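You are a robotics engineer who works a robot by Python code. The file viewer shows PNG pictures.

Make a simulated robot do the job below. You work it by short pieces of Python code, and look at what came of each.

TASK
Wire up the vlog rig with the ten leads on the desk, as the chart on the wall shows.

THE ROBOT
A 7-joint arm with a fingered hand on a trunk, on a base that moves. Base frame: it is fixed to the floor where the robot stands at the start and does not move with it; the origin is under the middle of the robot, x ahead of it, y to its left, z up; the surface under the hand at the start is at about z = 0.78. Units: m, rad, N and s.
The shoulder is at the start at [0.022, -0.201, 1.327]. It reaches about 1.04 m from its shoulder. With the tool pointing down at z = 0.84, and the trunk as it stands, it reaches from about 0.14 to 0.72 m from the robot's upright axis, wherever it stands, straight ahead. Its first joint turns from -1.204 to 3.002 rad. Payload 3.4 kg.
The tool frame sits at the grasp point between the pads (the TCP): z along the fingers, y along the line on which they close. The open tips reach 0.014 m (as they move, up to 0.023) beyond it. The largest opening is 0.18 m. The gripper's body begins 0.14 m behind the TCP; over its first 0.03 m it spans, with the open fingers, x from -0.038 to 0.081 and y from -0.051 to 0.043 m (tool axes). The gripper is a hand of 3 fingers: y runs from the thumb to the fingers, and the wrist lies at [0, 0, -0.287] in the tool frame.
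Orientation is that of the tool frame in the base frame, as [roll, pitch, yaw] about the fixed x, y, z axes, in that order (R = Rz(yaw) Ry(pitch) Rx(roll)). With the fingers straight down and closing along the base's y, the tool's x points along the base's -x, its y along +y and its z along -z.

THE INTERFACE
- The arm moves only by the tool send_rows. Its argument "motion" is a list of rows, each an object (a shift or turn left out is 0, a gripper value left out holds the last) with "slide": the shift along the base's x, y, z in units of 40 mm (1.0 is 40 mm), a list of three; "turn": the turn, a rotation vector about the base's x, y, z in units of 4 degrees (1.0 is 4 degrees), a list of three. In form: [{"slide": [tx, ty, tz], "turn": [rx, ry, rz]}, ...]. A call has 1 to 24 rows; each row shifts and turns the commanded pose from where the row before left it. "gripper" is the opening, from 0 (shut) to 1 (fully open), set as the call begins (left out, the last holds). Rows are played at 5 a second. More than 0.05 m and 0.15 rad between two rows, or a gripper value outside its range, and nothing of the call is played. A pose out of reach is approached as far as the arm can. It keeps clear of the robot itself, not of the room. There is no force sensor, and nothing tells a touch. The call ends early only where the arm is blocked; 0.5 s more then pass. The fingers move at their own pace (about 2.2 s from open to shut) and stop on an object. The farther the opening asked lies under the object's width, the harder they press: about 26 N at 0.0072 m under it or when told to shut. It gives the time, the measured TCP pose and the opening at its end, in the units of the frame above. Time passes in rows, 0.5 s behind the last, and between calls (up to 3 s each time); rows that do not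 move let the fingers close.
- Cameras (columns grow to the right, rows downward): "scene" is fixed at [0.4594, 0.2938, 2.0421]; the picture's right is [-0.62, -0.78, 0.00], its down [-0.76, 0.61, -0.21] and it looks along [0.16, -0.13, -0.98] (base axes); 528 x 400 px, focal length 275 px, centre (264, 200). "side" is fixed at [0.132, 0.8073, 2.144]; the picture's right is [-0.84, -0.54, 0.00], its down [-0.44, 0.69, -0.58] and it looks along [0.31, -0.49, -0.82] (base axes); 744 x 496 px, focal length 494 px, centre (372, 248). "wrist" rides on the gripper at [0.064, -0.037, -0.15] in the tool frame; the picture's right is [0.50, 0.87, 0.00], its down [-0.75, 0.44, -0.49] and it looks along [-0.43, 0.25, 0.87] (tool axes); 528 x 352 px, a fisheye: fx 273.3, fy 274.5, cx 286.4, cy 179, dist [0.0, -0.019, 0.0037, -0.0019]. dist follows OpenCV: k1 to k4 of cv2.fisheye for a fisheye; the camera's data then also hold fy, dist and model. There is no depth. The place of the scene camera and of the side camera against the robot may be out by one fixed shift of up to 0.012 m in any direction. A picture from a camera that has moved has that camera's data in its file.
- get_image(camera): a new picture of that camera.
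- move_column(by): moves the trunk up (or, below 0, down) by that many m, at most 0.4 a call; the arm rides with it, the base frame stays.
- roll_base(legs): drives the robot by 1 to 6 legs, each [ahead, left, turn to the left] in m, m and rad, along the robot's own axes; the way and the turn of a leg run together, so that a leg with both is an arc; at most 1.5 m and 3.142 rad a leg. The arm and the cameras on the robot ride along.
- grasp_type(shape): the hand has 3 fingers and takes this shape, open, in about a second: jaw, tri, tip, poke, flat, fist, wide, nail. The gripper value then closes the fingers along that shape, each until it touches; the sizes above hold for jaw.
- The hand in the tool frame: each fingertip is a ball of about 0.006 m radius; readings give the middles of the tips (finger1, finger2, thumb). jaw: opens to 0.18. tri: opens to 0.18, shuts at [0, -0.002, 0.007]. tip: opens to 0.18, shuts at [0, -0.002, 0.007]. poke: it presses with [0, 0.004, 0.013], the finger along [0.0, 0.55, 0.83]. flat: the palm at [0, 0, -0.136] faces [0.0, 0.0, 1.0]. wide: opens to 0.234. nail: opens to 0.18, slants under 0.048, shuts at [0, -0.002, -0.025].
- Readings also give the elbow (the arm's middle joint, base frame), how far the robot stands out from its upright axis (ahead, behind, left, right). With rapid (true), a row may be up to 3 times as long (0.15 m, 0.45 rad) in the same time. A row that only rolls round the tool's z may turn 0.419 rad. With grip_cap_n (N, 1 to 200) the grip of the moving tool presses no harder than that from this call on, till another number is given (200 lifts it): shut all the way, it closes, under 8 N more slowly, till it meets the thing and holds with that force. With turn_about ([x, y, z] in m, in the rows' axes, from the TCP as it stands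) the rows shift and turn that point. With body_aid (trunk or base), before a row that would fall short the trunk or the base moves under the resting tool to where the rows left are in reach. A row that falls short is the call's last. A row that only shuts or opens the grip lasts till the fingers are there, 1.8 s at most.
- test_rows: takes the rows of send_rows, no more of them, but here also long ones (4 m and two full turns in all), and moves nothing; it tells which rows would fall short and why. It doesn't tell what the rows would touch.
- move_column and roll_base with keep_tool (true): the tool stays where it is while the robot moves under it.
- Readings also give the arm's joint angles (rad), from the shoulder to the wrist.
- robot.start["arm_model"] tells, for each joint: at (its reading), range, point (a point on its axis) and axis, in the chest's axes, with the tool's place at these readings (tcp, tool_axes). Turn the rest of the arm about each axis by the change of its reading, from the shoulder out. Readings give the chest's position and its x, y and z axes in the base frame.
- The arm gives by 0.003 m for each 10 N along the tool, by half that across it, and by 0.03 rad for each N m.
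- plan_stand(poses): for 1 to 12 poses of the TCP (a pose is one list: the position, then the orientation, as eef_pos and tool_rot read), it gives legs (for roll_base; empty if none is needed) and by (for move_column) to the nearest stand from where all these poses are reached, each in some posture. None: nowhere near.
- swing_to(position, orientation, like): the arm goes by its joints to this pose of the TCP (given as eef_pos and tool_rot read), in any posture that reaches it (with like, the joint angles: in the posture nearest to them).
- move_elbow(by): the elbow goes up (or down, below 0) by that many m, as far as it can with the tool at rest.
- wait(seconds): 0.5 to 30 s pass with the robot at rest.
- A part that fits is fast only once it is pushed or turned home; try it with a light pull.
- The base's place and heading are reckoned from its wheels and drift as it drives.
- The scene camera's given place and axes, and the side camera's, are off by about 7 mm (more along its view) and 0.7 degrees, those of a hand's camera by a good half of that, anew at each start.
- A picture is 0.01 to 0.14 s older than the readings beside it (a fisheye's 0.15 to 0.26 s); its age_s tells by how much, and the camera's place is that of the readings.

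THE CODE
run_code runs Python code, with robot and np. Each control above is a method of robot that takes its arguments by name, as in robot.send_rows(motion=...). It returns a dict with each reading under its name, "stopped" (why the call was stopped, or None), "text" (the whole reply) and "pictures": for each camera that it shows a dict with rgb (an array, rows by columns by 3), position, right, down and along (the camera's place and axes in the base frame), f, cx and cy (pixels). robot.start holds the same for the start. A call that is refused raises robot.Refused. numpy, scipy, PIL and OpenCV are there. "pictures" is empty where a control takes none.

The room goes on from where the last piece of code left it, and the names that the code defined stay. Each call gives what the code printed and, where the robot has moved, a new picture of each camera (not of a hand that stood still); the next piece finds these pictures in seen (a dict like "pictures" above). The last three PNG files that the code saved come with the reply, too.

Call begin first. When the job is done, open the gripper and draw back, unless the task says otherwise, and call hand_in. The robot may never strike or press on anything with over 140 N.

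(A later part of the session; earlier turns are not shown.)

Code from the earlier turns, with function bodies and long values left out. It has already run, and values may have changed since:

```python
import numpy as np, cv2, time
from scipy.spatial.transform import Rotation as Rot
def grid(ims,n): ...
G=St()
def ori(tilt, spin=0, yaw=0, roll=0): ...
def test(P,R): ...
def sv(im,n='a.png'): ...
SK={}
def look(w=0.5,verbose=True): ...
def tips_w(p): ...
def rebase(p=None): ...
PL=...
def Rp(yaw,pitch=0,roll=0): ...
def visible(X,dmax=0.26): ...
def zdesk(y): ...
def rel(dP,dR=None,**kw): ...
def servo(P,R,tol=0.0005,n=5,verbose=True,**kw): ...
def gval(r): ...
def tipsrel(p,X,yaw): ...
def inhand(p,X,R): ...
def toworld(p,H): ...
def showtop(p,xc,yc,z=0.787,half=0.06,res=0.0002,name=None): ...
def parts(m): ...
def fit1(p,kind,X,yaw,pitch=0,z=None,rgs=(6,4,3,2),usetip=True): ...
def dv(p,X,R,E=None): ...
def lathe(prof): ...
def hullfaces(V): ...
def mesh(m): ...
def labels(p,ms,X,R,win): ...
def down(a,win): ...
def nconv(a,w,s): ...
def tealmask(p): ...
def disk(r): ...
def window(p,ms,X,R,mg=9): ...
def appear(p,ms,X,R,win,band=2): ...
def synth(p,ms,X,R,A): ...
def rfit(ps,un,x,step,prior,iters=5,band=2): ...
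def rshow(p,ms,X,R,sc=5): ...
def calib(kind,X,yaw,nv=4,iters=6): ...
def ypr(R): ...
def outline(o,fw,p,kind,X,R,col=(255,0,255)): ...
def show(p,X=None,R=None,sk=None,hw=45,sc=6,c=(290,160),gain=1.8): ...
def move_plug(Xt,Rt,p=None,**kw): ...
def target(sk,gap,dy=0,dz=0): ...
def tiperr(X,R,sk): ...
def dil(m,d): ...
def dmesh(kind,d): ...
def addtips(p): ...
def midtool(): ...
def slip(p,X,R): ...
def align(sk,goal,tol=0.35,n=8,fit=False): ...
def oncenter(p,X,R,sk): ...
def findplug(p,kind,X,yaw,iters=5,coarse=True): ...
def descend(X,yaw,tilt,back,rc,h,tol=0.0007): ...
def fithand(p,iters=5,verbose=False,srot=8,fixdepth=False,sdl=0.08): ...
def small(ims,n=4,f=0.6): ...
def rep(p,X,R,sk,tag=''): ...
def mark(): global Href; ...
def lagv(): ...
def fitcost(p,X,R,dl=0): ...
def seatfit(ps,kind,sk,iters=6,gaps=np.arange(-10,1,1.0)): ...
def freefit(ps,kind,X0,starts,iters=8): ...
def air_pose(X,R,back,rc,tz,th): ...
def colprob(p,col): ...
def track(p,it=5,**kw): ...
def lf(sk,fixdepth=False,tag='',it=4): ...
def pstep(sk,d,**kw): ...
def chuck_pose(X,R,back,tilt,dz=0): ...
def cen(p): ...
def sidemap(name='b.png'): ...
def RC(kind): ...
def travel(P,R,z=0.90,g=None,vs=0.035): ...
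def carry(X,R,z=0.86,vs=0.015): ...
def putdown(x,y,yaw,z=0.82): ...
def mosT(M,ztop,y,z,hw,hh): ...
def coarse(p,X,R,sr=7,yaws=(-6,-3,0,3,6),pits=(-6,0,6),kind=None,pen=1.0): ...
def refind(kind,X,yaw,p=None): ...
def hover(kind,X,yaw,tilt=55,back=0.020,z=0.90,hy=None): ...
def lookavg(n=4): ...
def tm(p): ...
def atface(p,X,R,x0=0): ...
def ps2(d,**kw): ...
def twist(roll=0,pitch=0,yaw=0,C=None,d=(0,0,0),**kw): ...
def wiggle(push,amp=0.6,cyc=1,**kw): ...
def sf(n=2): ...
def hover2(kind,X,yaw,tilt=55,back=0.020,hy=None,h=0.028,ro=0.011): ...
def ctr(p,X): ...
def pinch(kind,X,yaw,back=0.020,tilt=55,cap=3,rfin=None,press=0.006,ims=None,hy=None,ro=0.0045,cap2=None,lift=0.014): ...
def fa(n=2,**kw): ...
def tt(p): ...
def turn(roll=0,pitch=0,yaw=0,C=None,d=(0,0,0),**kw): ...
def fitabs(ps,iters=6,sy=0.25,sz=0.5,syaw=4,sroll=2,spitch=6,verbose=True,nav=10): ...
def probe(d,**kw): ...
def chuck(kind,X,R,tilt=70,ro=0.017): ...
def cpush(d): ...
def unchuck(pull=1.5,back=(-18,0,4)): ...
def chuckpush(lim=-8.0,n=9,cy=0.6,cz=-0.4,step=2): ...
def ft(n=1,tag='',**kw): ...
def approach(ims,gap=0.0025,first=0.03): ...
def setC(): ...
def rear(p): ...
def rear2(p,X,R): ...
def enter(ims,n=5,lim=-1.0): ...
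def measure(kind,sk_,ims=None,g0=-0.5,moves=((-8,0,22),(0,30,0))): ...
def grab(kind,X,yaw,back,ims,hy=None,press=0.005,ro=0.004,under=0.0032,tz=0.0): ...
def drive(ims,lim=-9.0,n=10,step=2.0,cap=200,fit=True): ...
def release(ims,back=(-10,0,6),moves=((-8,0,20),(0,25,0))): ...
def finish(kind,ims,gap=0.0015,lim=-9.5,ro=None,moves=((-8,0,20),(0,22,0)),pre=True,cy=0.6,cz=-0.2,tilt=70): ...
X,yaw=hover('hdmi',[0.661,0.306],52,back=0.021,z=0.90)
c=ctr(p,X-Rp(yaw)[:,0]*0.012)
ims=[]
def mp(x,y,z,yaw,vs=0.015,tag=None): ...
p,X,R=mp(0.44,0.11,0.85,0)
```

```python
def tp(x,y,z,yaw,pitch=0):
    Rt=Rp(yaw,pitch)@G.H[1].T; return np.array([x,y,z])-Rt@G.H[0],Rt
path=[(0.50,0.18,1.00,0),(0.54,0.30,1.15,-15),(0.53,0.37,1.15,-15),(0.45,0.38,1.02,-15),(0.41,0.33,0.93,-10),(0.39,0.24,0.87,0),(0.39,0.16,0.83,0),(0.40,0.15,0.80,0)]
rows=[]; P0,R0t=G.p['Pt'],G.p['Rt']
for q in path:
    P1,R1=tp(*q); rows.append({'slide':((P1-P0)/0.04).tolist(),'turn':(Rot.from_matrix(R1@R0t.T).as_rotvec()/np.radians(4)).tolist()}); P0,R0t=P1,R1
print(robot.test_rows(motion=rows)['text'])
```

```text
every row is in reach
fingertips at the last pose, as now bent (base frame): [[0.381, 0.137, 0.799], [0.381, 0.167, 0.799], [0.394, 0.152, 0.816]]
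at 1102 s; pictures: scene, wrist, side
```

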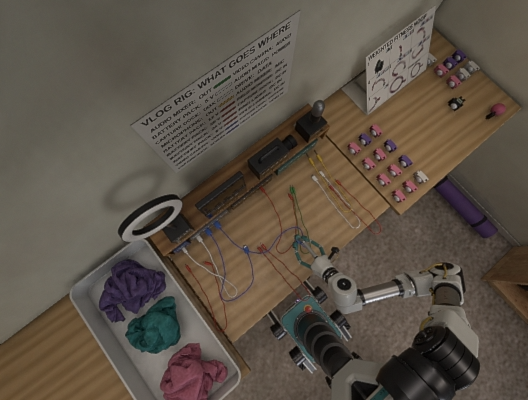

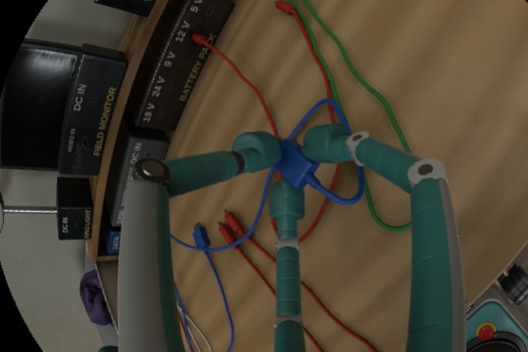

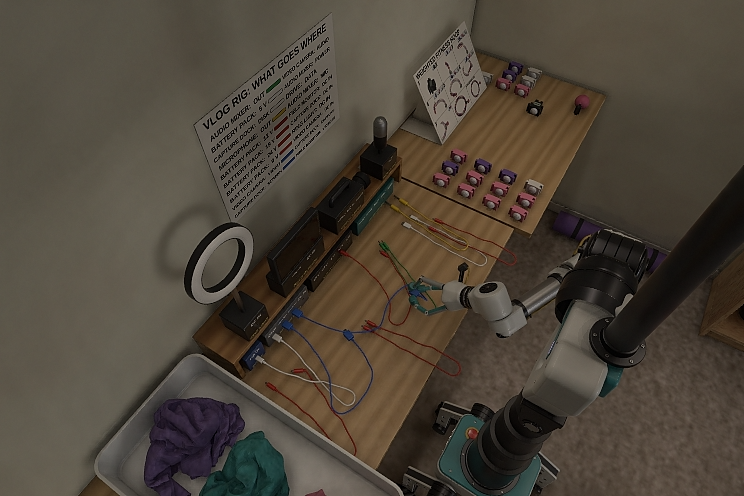

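```python
ims=[]
def mq(x,y,z,yaw,vs=0.015,Hn=None):
    H=Hn or G.H; Rt=Rp(yaw)@H[1].T; P=np.array([x,y,z])-Rt@H[0]; p=G.p
    rel(P-p['Pt'],Rt@p['Rt'].T,vs=vs,vr=0.05); p=look(0.5,False); X,R=track(p,3)
    print('at',np.round(X*1e3,0),np.round(ypr(R),1),'mid',np.round(R.T@(p['Pt']+p['Rt']@midtool()-X)*1e3,1),'c %.2f n %d'%(G.cost,p['nlm'])); return p,X,R
Hn=G.H
p,X,R=mq(0.47,0.12,0.95,0,Hn=Hn)
p,X,R=mq(0.50,0.18,1.05,0,Hn=Hn); ims.append(show(p,X,R))
p,X,R=mq(0.53,0.30,1.15,-15,Hn=Hn); ims.append(show(p,X,R))
small(ims,4,0.7)
```

```text
at [470. 121. 950.] [-0.4 -0.2  0.4] mid [-19.1   0.4  -0.5] c 0.26 n 14
at [ 500.  179. 1050.] [-0.6  2.   1.6] mid [-19.2   0.4  -1. ] c 0.24 n 8
at [ 527.  285. 1137.] [-13.2   5.1   1.6] mid [-19.5   0.4  -0.8] c 0.29 n 4
at 1111 s; pictures: scene, wrist, side, a.png
```

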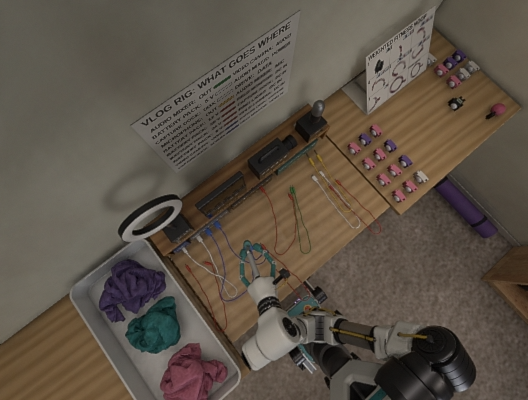

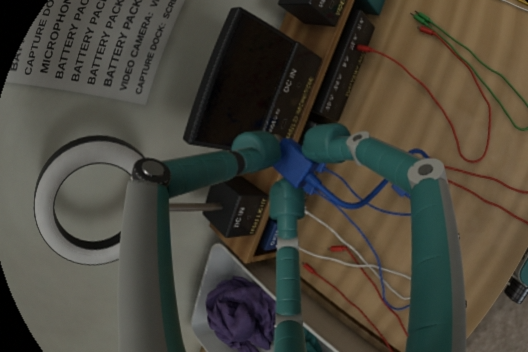

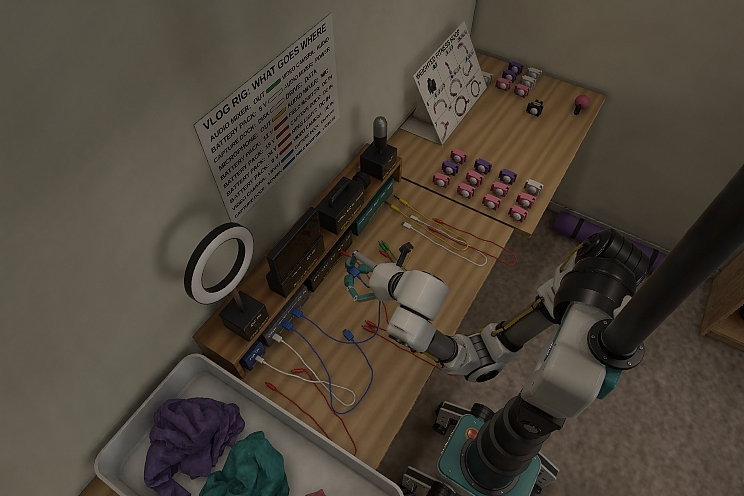

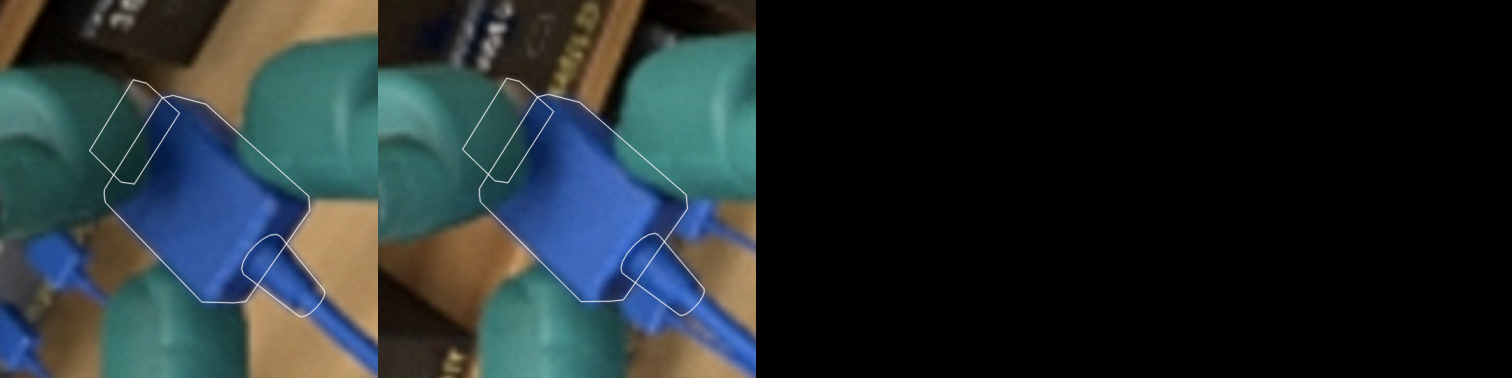

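```python
print(G.r['eef_pos'],G.p['Pt'],G.P,G.r['elbow'],G.r['stopped'],G.off, G.r['text'][:300]); sidemap('b.png')
```

```text
[0.5087, 0.2926, 1.1441] [0.5086 0.2907 1.1438] [0.5117 0.3052 1.1589] [0.1671, 0.2663, 1.0097] None [0. 0. 0.] t: 1110.7
eef_pos: [0.5087, 0.2926, 1.1441]
tool_rot: [-2.275, -0.051, -1.842]
width: 0.0239
shape: tip
fingertips: [[0.0154, 0.0072, 0.0066], [-0.0148, 0.007, 0.006], [0.0, -0.0138, 0.0058]]
joint angles: [0.379, -0.408, -0.796, 2.094, -0.901, -2.012, -2.693]
elbow: [0.1671, 0.2663, 1.0097]
trunk t
at 1111 s; pictures: b.png
```

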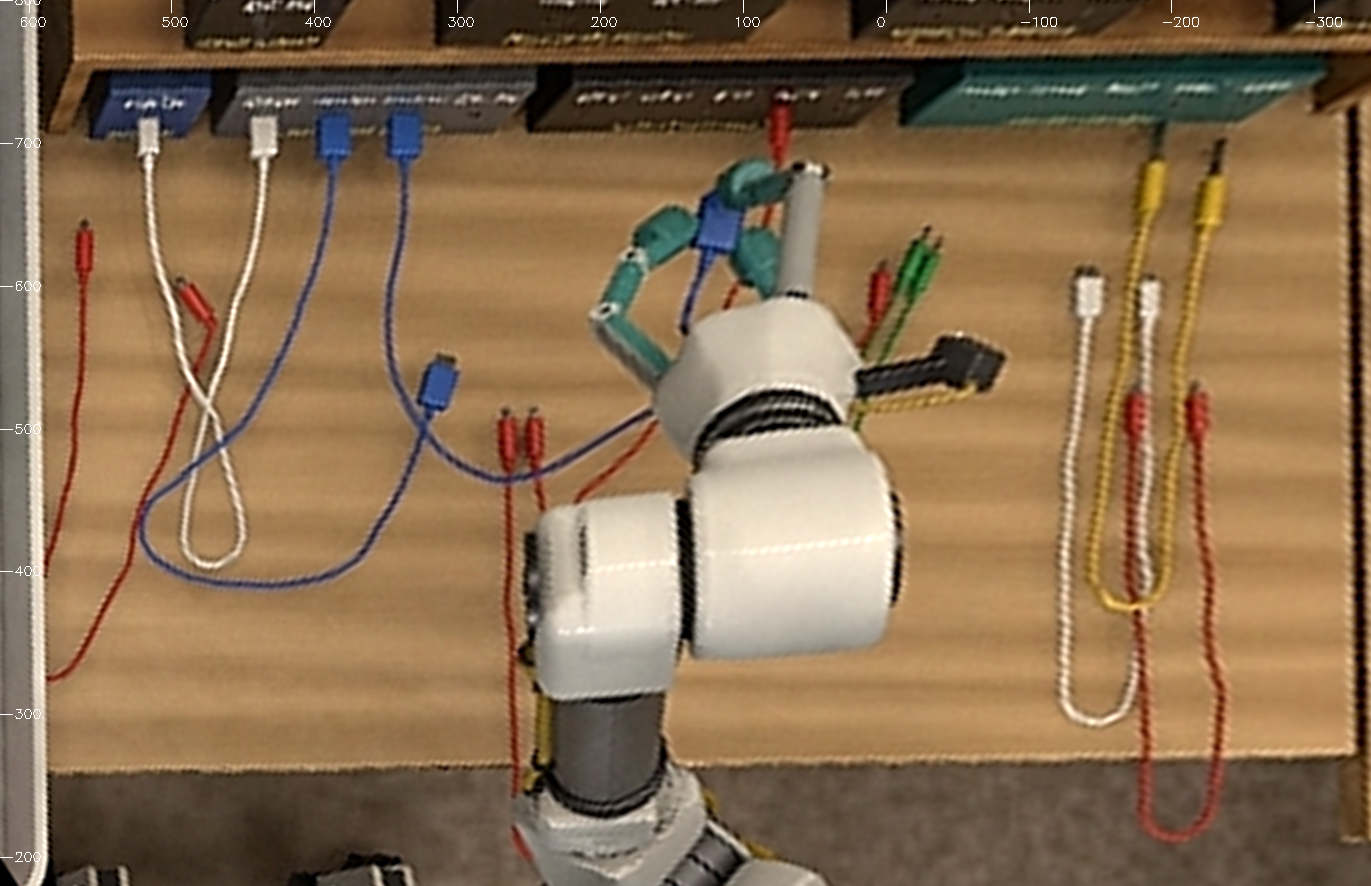

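```python
def tpath(path,H=None):
    H=H or G.H; rows=[]; P0,R0t=G.p['Pt'],G.p['Rt']
    for (x,y,z,yaw) in path:
        R1=Rp(yaw)@H[1].T; P1=np.array([x,y,z])-R1@H[0]
        rows.append({'slide':((P1-P0)/0.04).tolist(),'turn':(Rot.from_matrix(R1@R0t.T).as_rotvec()/np.radians(4)).tolist()}); P0,R0t=P1,R1
    return robot.test_rows(motion=rows)['text'].split('\n')[0][:400]
print(tpath([(0.50,0.30,1.08,-8),(0.46,0.31,1.02,-3),(0.43,0.31,0.96,0),(0.41,0.28,0.91,5),(0.39,0.22,0.86,5),(0.39,0.16,0.83,5),(0.40,0.15,0.80,0)],Hn))
print(robot.start['arm_model'])
```

```text
every row is in reach
{'at': [-0.29426, 2.03278, 0.38903, 2.06979, -1.16047, 1.41127, 2.19754], 'range': [[-1.15192, 2.96706], [-0.40143, 2.56563], [-2.56563, 2.56563], [0.03491, 2.51327], [-2.86234, 2.86234], [-2.00713, 2.00713], [-3.00197, 3.00197]], 'point': [[0.0177, -0.1189, 0.0012], [0.0177, -0.1939, 0.0016], [0.0326, -0.2969, 0.0514], [0.0988, -0.532, 0.1695], [0.2087, -0.4891, 0.1648], [0.3637, -0.2962, 0.1262], [0.3643, -0.2967, 0.0712]], 'axis': [[0.0, -1.0, 0.0054], [-0.9575, 0.0016, 0.2885], [0.1285, -0.8929, 0.4315], [-0.1242, 0.4172, 0.9003], [0.8024, 0.5759, -0.1562], [-0.5848, 0.8111, -0.0135], [0.01, -0.0094, -0.9999]], 'slides': [False, False, False, False, False, False, False], 'tcp': [0.3666, -0.2989, -0.161], 'tool_axes': [[-0.9999, 0.002, -0.01], [0.0021, 1.0, -0.0094], [0.01, -0.0094, -0.9999]]}
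at 1111 s; pictures: scene, wrist, side
```

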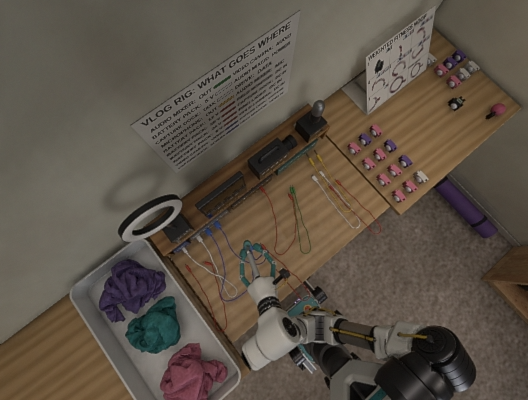

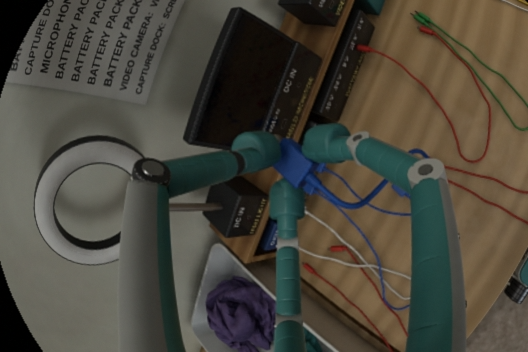

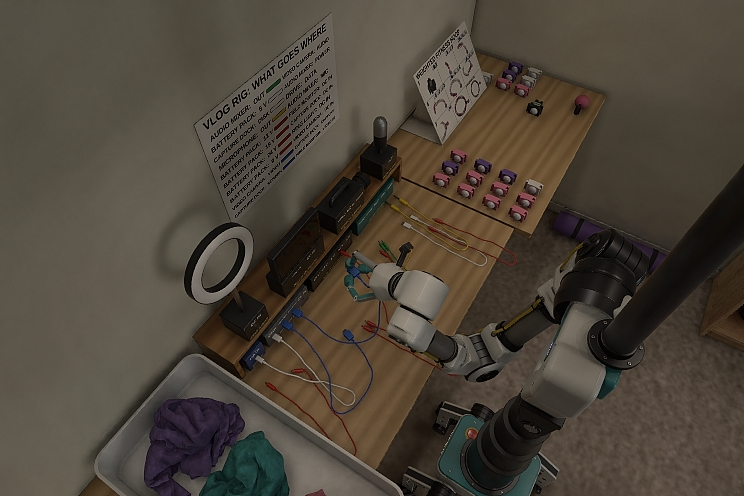

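```python
ims=[]
for q in [(0.50,0.30,1.08,-8),(0.46,0.31,1.02,-3),(0.43,0.31,0.96,0),(0.41,0.28,0.92,5)]:
    p,X,R=mq(*q,Hn=Hn); print('   elbow',G.r['elbow'],G.r['stopped'])
ims.append(show(p,X,R)); small(ims,4,0.7); sidemap('b.png')
```

```text
at [ 501.  297. 1084.] [-8.6  7.2  2.2] mid [-19.6   0.4  -0.9] c 0.28 n 4
   elbow [0.1178, 0.2379, 0.9736] None
at [ 460.  312. 1021.] [-2.8  7.1  2.4] mid [-19.5   0.4  -1. ] c 0.27 n 7
   elbow [0.0633, 0.1757, 0.9481] None
at [430. 311. 964.] [0.3 6.4 1.7] mid [-19.3   0.7  -1.4] c 0.33 n 5
   elbow [0.0252, 0.104, 0.9384] None
at [411. 281. 923.] [5.5 7.3 1.4] mid [-19.8   0.3  -0.5] c 0.34 n 4
   elbow [-0.0011, 0.0241, 0.9447] None
at 1119 s; pictures: scene, wrist, side, a.png, b.png
```

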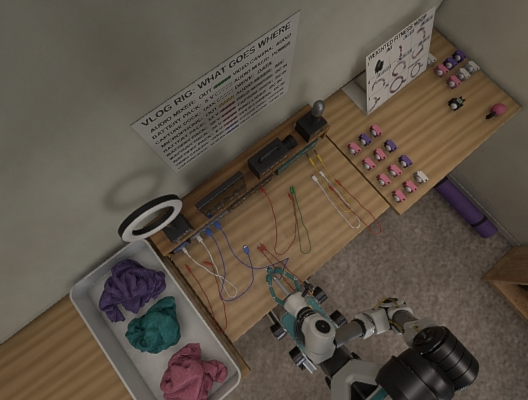

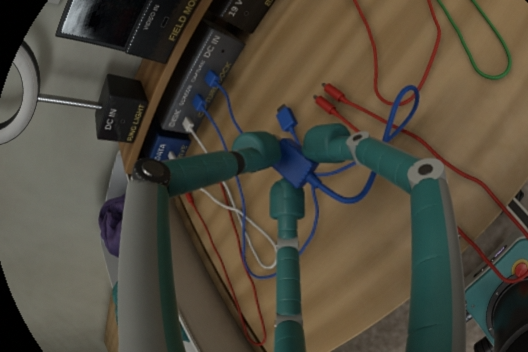

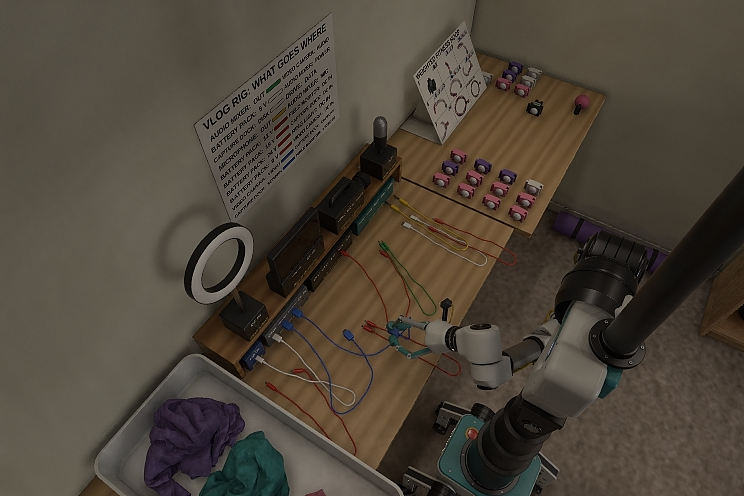

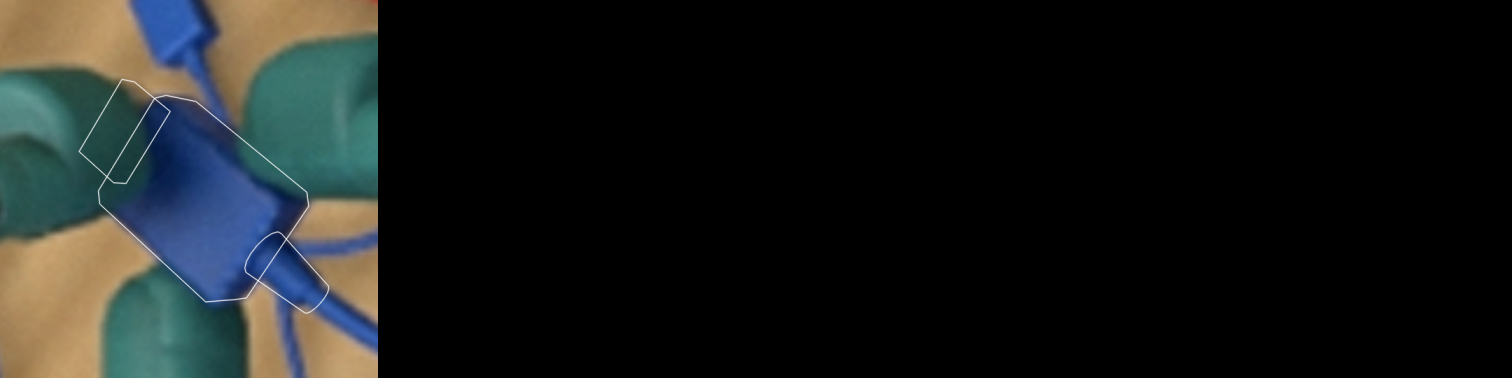

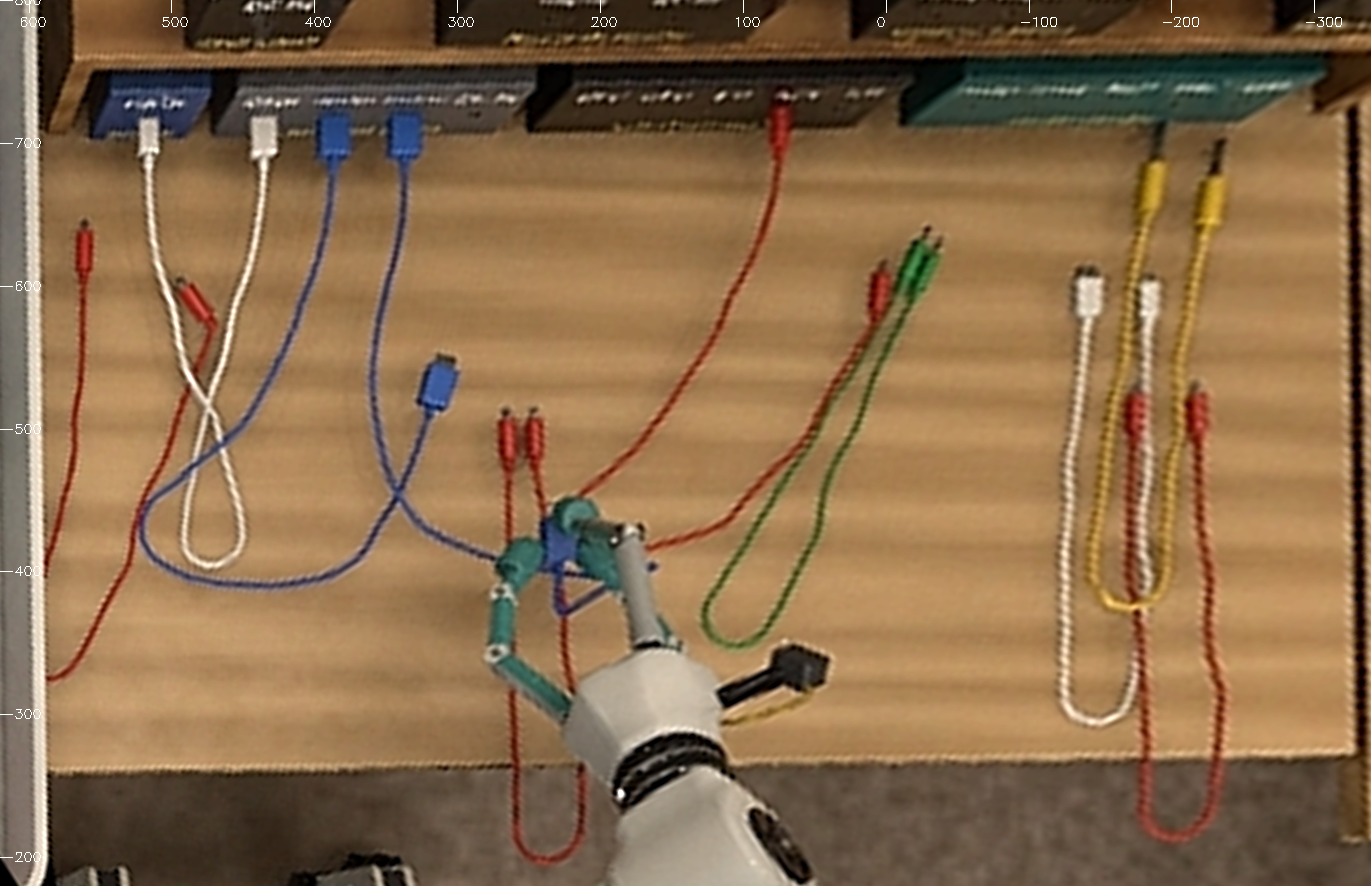

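```python
path=[(0.39,0.16,0.91,5),(0.37,0.06,0.88,0),(0.37,0.0,0.85,-5),(0.405,-0.012,0.815,-12)]
print(tpath(path,Hn)); ims=[]
for q in path:
    p,X,R=mq(*q,Hn=Hn); print('   elbow',G.r['elbow'],G.r['stopped'])
ims.append(show(p,X,R)); small(ims,4,0.7); sidemap('b.png')
```

```text
every row is in reach
at [390. 159. 915.] [5.  9.8 2.5] mid [-19.7   0.4  -1. ] c 0.38 n 0
   elbow [-0.1061, -0.0616, 0.989] None
at [371.  60. 884.] [-3.3 13.1  3.6] mid [-20.    0.5  -0.4] c 0.40 n 0
   elbow [-0.1473, -0.1365, 1.0617] None
at [370.  -4. 851.] [-9.2  8.5  4.6] mid [-20.1   0.5  -0.4] c 0.35 n 0
   elbow [-0.1586, -0.155, 1.086] None
at [405. -13. 815.] [-17.6   3.9   4.4] mid [-19.8   0.5  -0. ] c 0.27 n 16
   elbow [-0.1324, -0.1105, 1.0392] None
at 1129 s; pictures: scene, wrist, side, a.png, b.png
```

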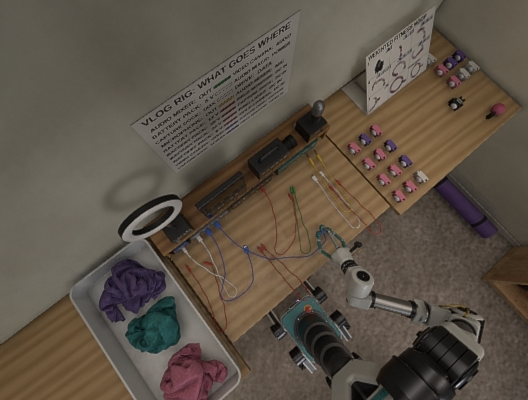

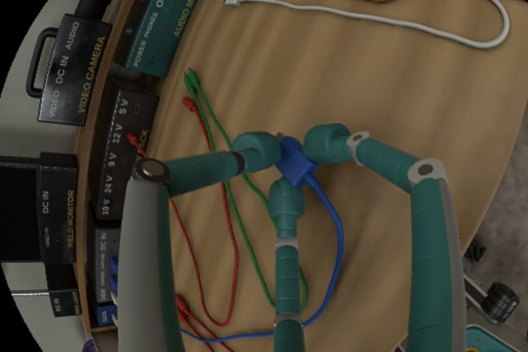

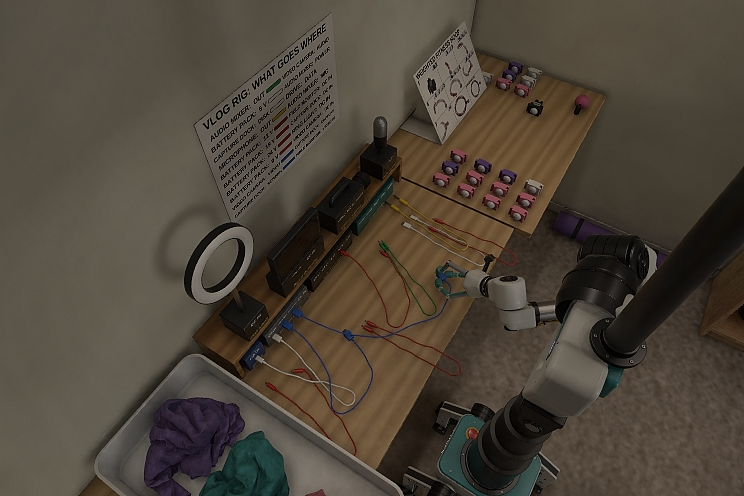

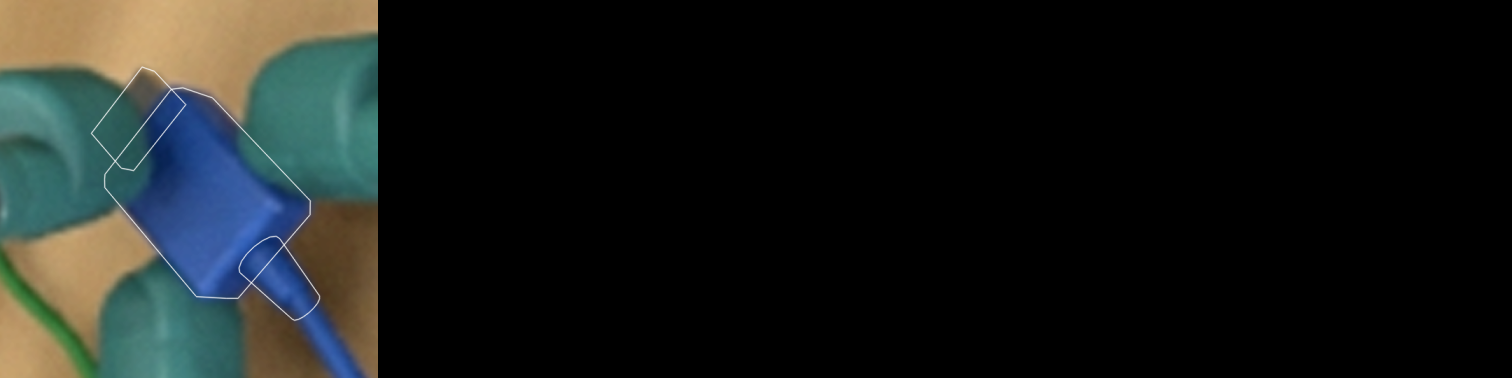

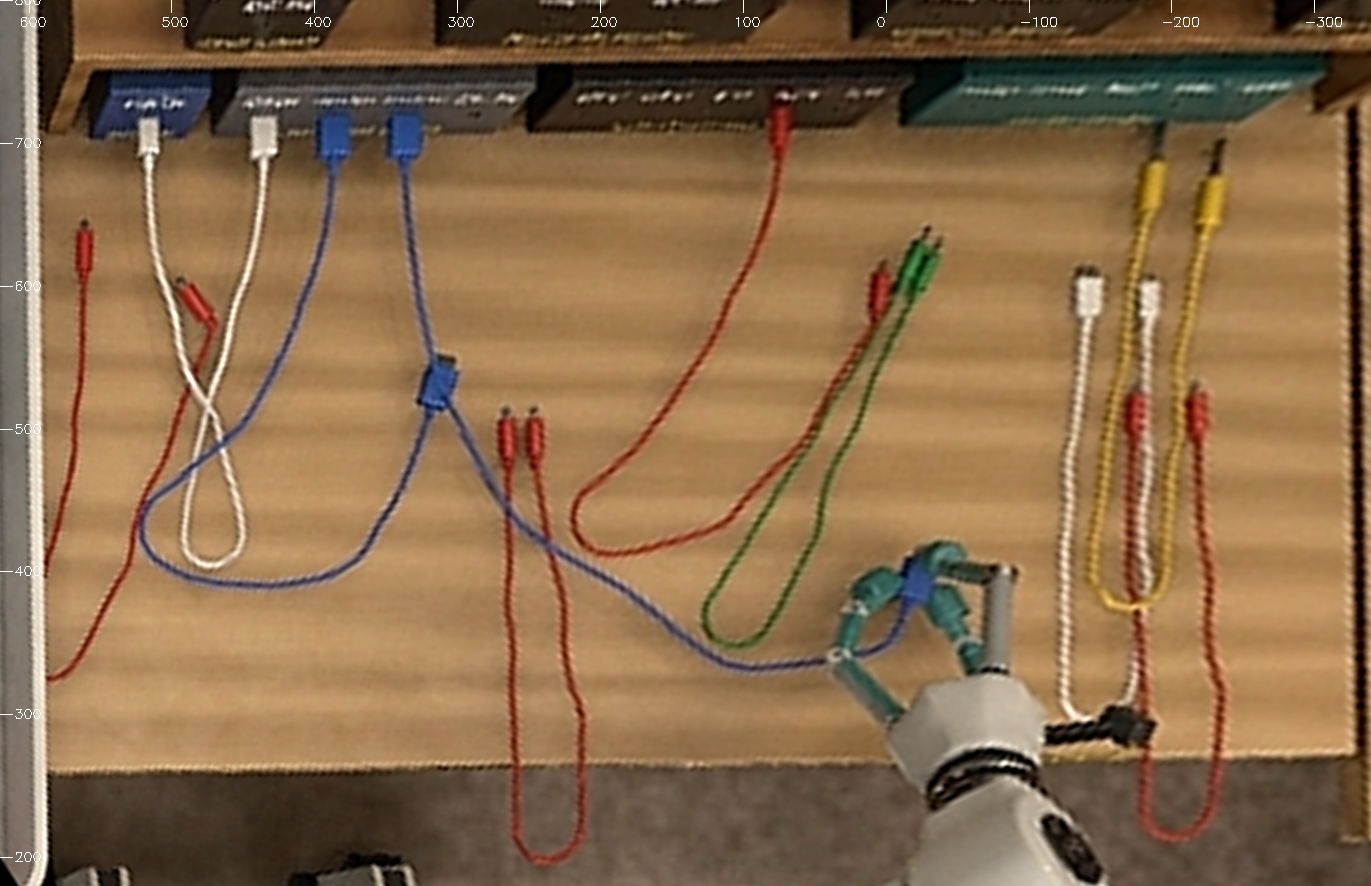

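```python
def setdown(x,y,yaw,up=0.035):
    hc=PL[G.kind]['hc']*1e-3
    move_plug(np.array([x,y,zdesk(y)+hc+0.008]),Rp(yaw),vs=0.006,vr=0.05); p=look(0.5,False); X,R=track(p,3)
    move_plug(np.array([x,y,zdesk(y)+hc+0.0012]),Rp(yaw),vs=0.003,vr=0.05)
    rel([0,0,0],gripper=gval(RC(G.kind)+0.004),hold=3,grip_cap_n=3); rel([0,0,up],vs=0.01,grip_cap_n=200,gripper=gval(RC(G.kind)+0.009)); p=look(0.5,False)
    return p
p=setdown(0.413,-0.008,-18)
o=showtop(p,0.41,-0.01,half=0.08,res=0.0003); sv(o)
```

```text
at 1136 s; pictures: scene, wrist, side, a.png
```

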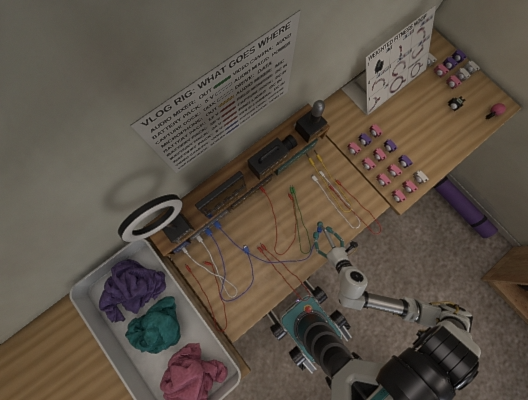

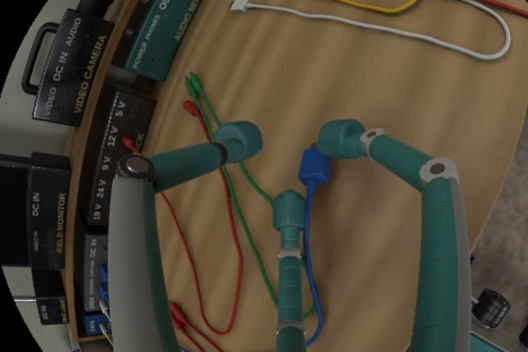

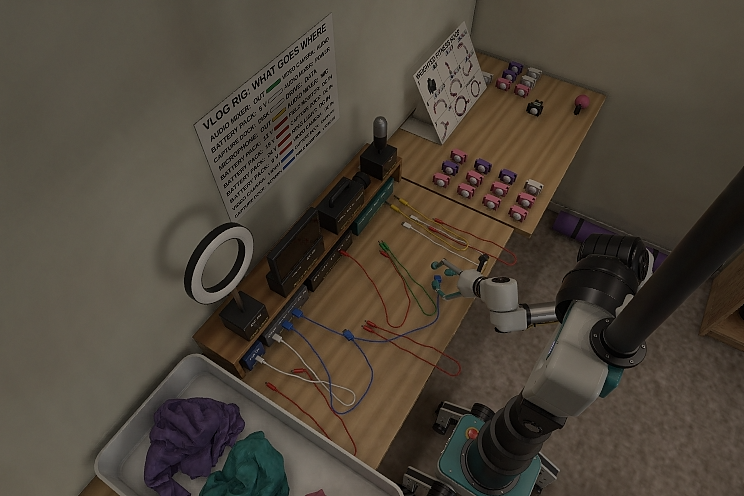

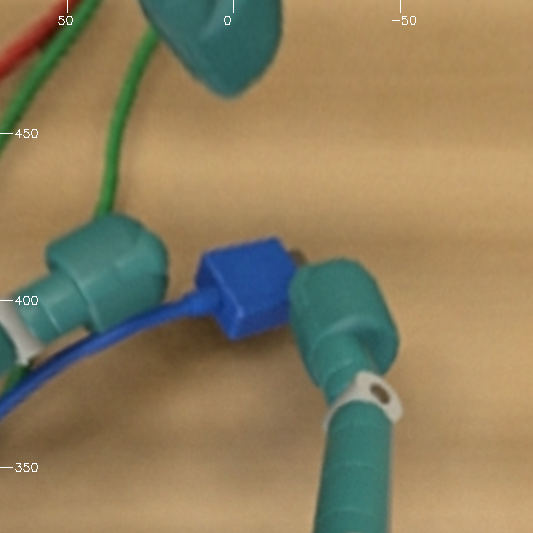

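```python
rebase()
for yw in(-50,-70): print(yw,test(np.array([0.405,0.0,0.79]),ori(55,90,yw)).split('\n')[0][:300])
sk='dock_dc'
travel([0.48,0.12,0.90],ori(55,90,0),z=0.90)
X,yaw=hover('dc',[0.507,0.257],0,back=0.020,z=0.89); p=G.p; print(G.r['elbow'],G.r['joint angles'])
c=ctr(p,X-Rp(yaw)[:,0]*0.012); sv(grid([cv2.resize(show(p,X,Rp(yaw),c=c),(600,600)),showtop(p,0.50,0.26,half=0.06,res=0.0002)],2))
```

```text
-50 every row is in reach
-70 every row is in reach
found [509.8 258.  786.9] 1.7 cost 0.11 nlm 21
[-0.0163, 0.0134, 0.9526] [-0.147, 0.271, -0.836, 1.927, -0.744, -1.056, -2.068]
at 1144 s; pictures: scene, wrist, side, a.png
```

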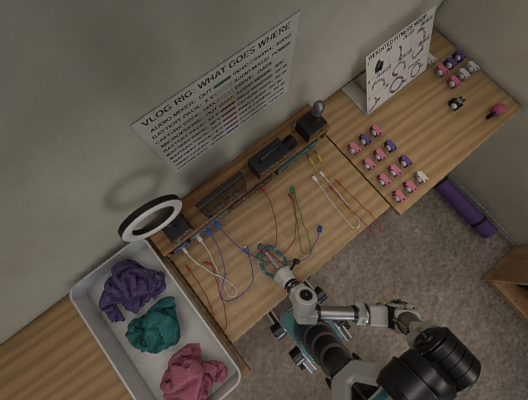

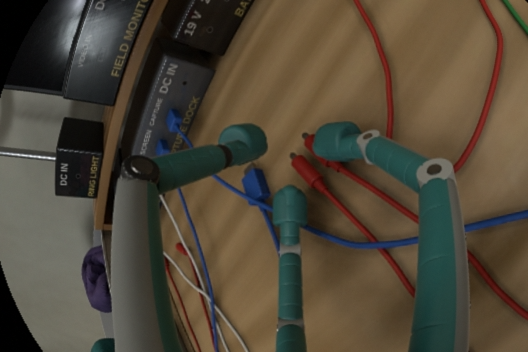

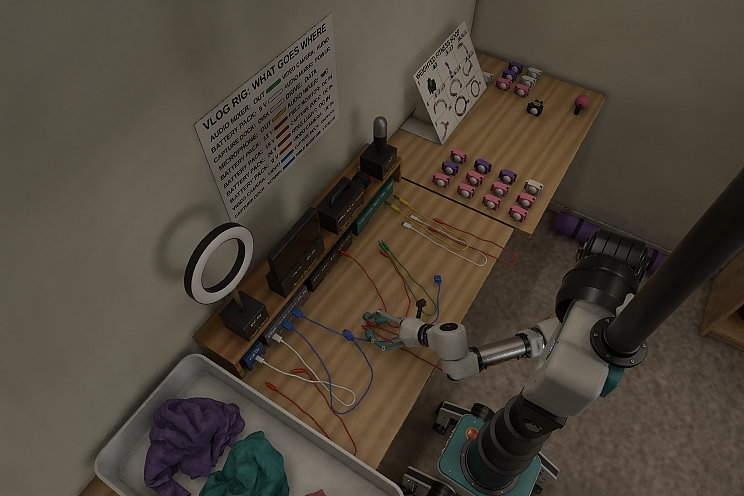

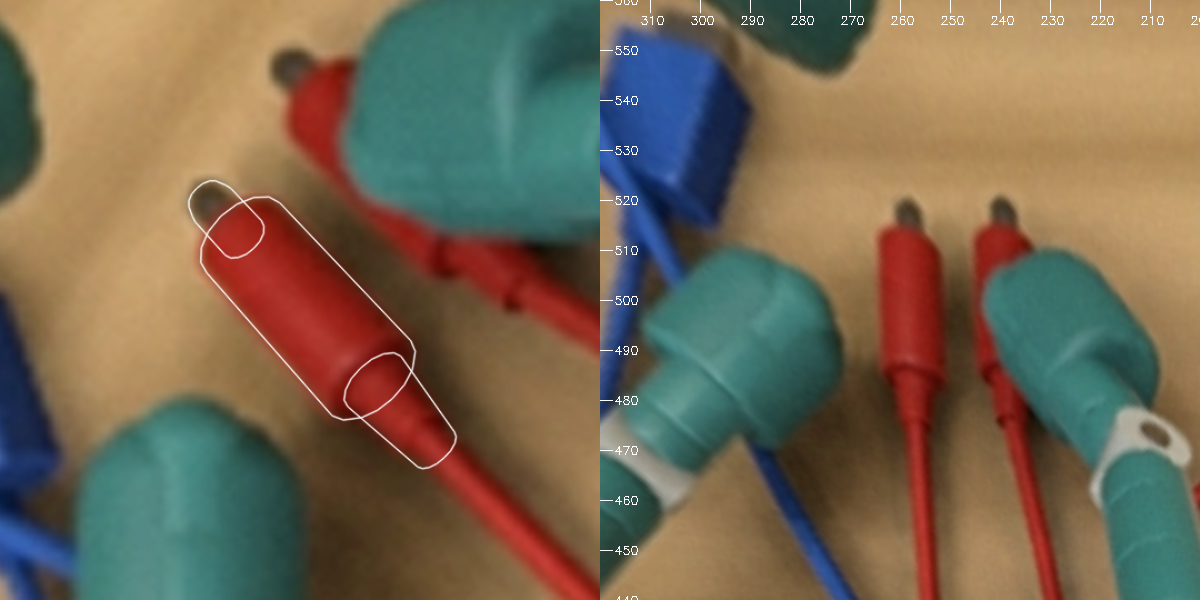

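```python
def nudge(pts,side='R',yaw=0,tilt=45,roll=22,r=0.026,h=0.0068,hup=0.03):
    # one lower fingertip goes down at pts[0] and is drawn along pts
    sg=1 if side=='R' else -1; Rt=ori(tilt,90,yaw,sg*roll); ft_=np.array([sg*r*0.866,r*0.5,0.007])
    def pose(q,hh): return np.array([q[0],q[1],zdesk(q[1])+hh])-Rt@ft_
    p=G.p; rel(pose(pts[0],hup)-p['Pt'],Rt@p['Rt'].T,vs=0.012,vr=0.06,gripper=gval(r),grip_cap_n=200); p=servo(pose(pts[0],hup-0.008),Rt,0.001,2,False)
    i=0 if side=='R' else 1; t=tips_w(p); print('tip over',np.round(t[i]*1e3,1),'other',np.round(t[1-i]*1e3,1))
    rel(np.array([pts[0][0],pts[0][1],zdesk(pts[0][1])+h])-t[i],vs=0.004); p=look(0.5,False); t=tips_w(p); print('down',np.round(t[i]*1e3,1))
    for q in pts[1:]:
        rel(np.array([q[0],q[1],zdesk(q[1])+h])-t[i],vs=0.004); p=look(0.5,False); t=tips_w(p); print('at',np.round(t[i]*1e3,1))
    rel([0,0,hup-h],vs=0.008); return look(0.5,False)
p=nudge([(0.497,0.2483),(0.497,0.228)])
X,yaw=hover2('dc',[0.509,0.260],1.7); p=G.p
c=ctr(p,X-Rp(yaw)[:,0]*0.012); sv(grid([cv2.resize(show(p,X,Rp(yaw),c=c),(600,600)),showtop(p,0.50,0.25,half=0.06,res=0.0002)],2))
```

```text
tip over [495.8 248.2 804.2] other [497.2 290.9 822.3]
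down [500.3 249.8 797. ]
at [497.2 233.2 797.8]
found [509.7 258.2 786.9] 2.2 cost 0.10 nlm 22
at 1158 s; pictures: scene, wrist, side, a.png
```

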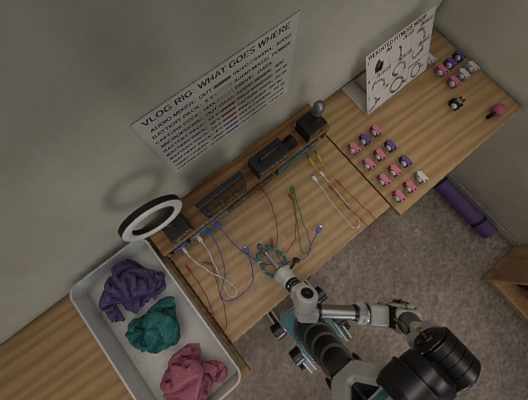

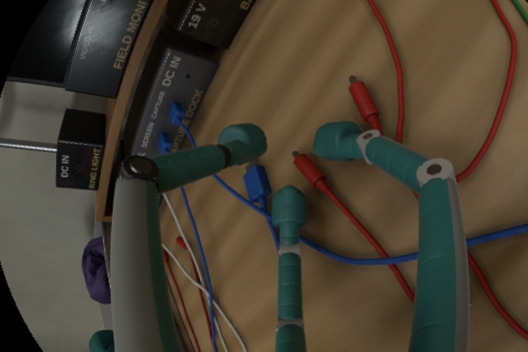

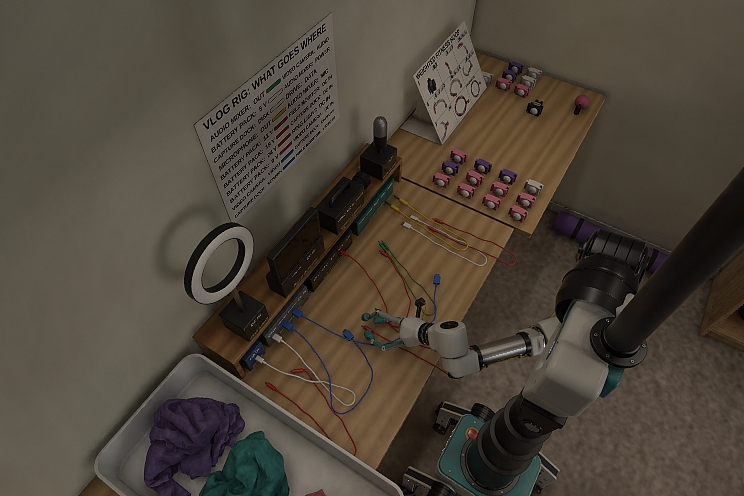

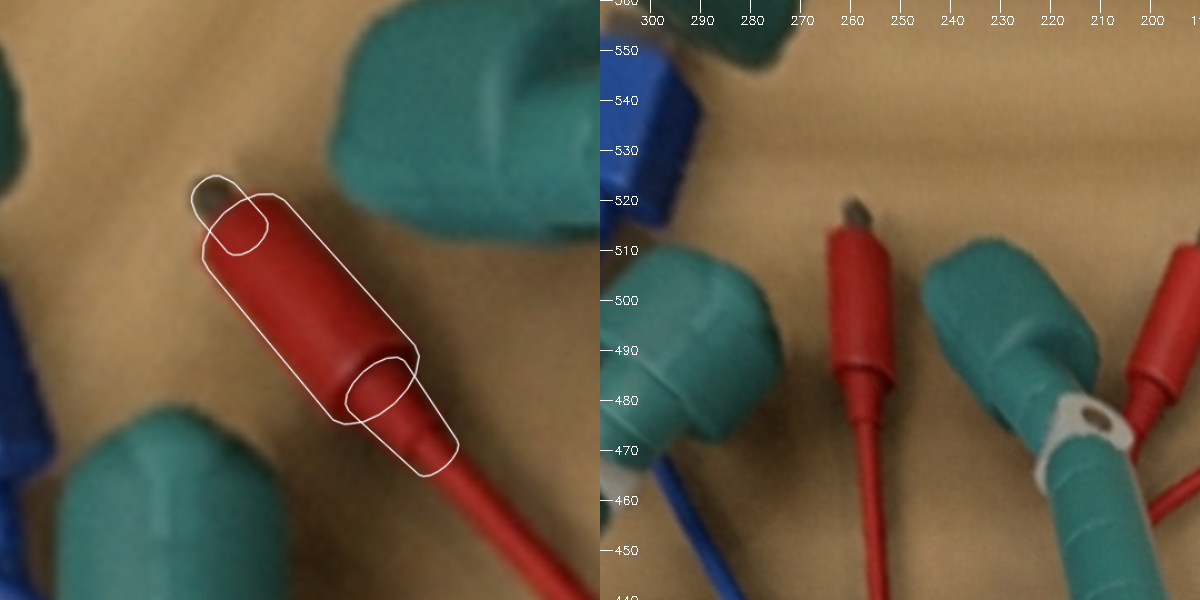

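```python
ims=[]
Xh,Rh=pinch('dc',X,yaw,back=0.0205,cap=3,ims=ims,press=0.005,lift=0.008,ro=0.004); print(tt(G.p),G.r['width'])
G.tz=0.0; G.ty=0.7
SK['dock_dc']=SK['dock_dc']+np.array([0,0.0003,0.0001])
p,X,R=mp(0.54,0.262,0.825,0)
p,X,R=mp(0.62,0.285,0.822,0)
p,X,R=approach(ims); print(tt(G.p),G.r['width'])
small(ims,4,0.7)
```

```text
down [[-22.1, -12.9, 2.3], [-22.5, 15.4, 2.2], [-6.2, 0.8, 22.4]]
shut 0.0098 [[-22.4, -10.2, -0.1], [-20.4, 11.8, 0.7], [-10.8, -0.1, 13.8]] [ 0.69  0.19 -0.  ] 0.5 lag [-0.1 -0.1  0.7]
lifted h=11.7 tip [-192.23  176.58  -23.01] ypr [ 1.2 -0.6 -0.1] mid [-21.2   0.6  -0.2] dl -0.05 cost 0.22 nlm 23 t 1170
[[10.6, 5.9, 6.7], [-10.6, 5.8, 7.3], [0.4, -11.8, 8.2]] 0.0099
at [541. 263. 827.] [1.4 2.6 0. ] mid [-21.6   0.8   0.2] c 0.24 n 21
at [620. 284. 821.] [-0.2 -0.7  0. ] mid [-21.8   0.7   0.5] c 0.24 n 19
far tip [-29.37  -1.13  -0.31] ypr [-0.9 -0.5 -0.1] mid [-21.8   0.9   0.4] oc [-29.2  -1.   -0.5  -0.3] lag [52.3  5.7 -5.4] c 0.17 n 16 t 1176
8 tip [-8.35  0.17 -0.37] ypr [ 1.   0.7 -0.1] mid [-22.    0.8   0.3] oc [-8.7 -0.  -0.   0.6] lag [20.7  0.2 -0.7] c 0.17 n 18 t 1179
3 tip [-2.28  0.26  0.25] ypr [ 0.3  0.1 -0.1] mid [-22.1   0.9   0.4] oc [-2.2  0.3  0.2 -0.1] lag [21.3  0.3 -0.5] c 0.19 n 18 t 1181
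[[10.4, 5.8, 7.2], [-10.1, 6.1, 6.4], [0.4, -11.8, 8.2]] 0.0094
at 1181 s; pictures: scene, wrist, side, a.png
```

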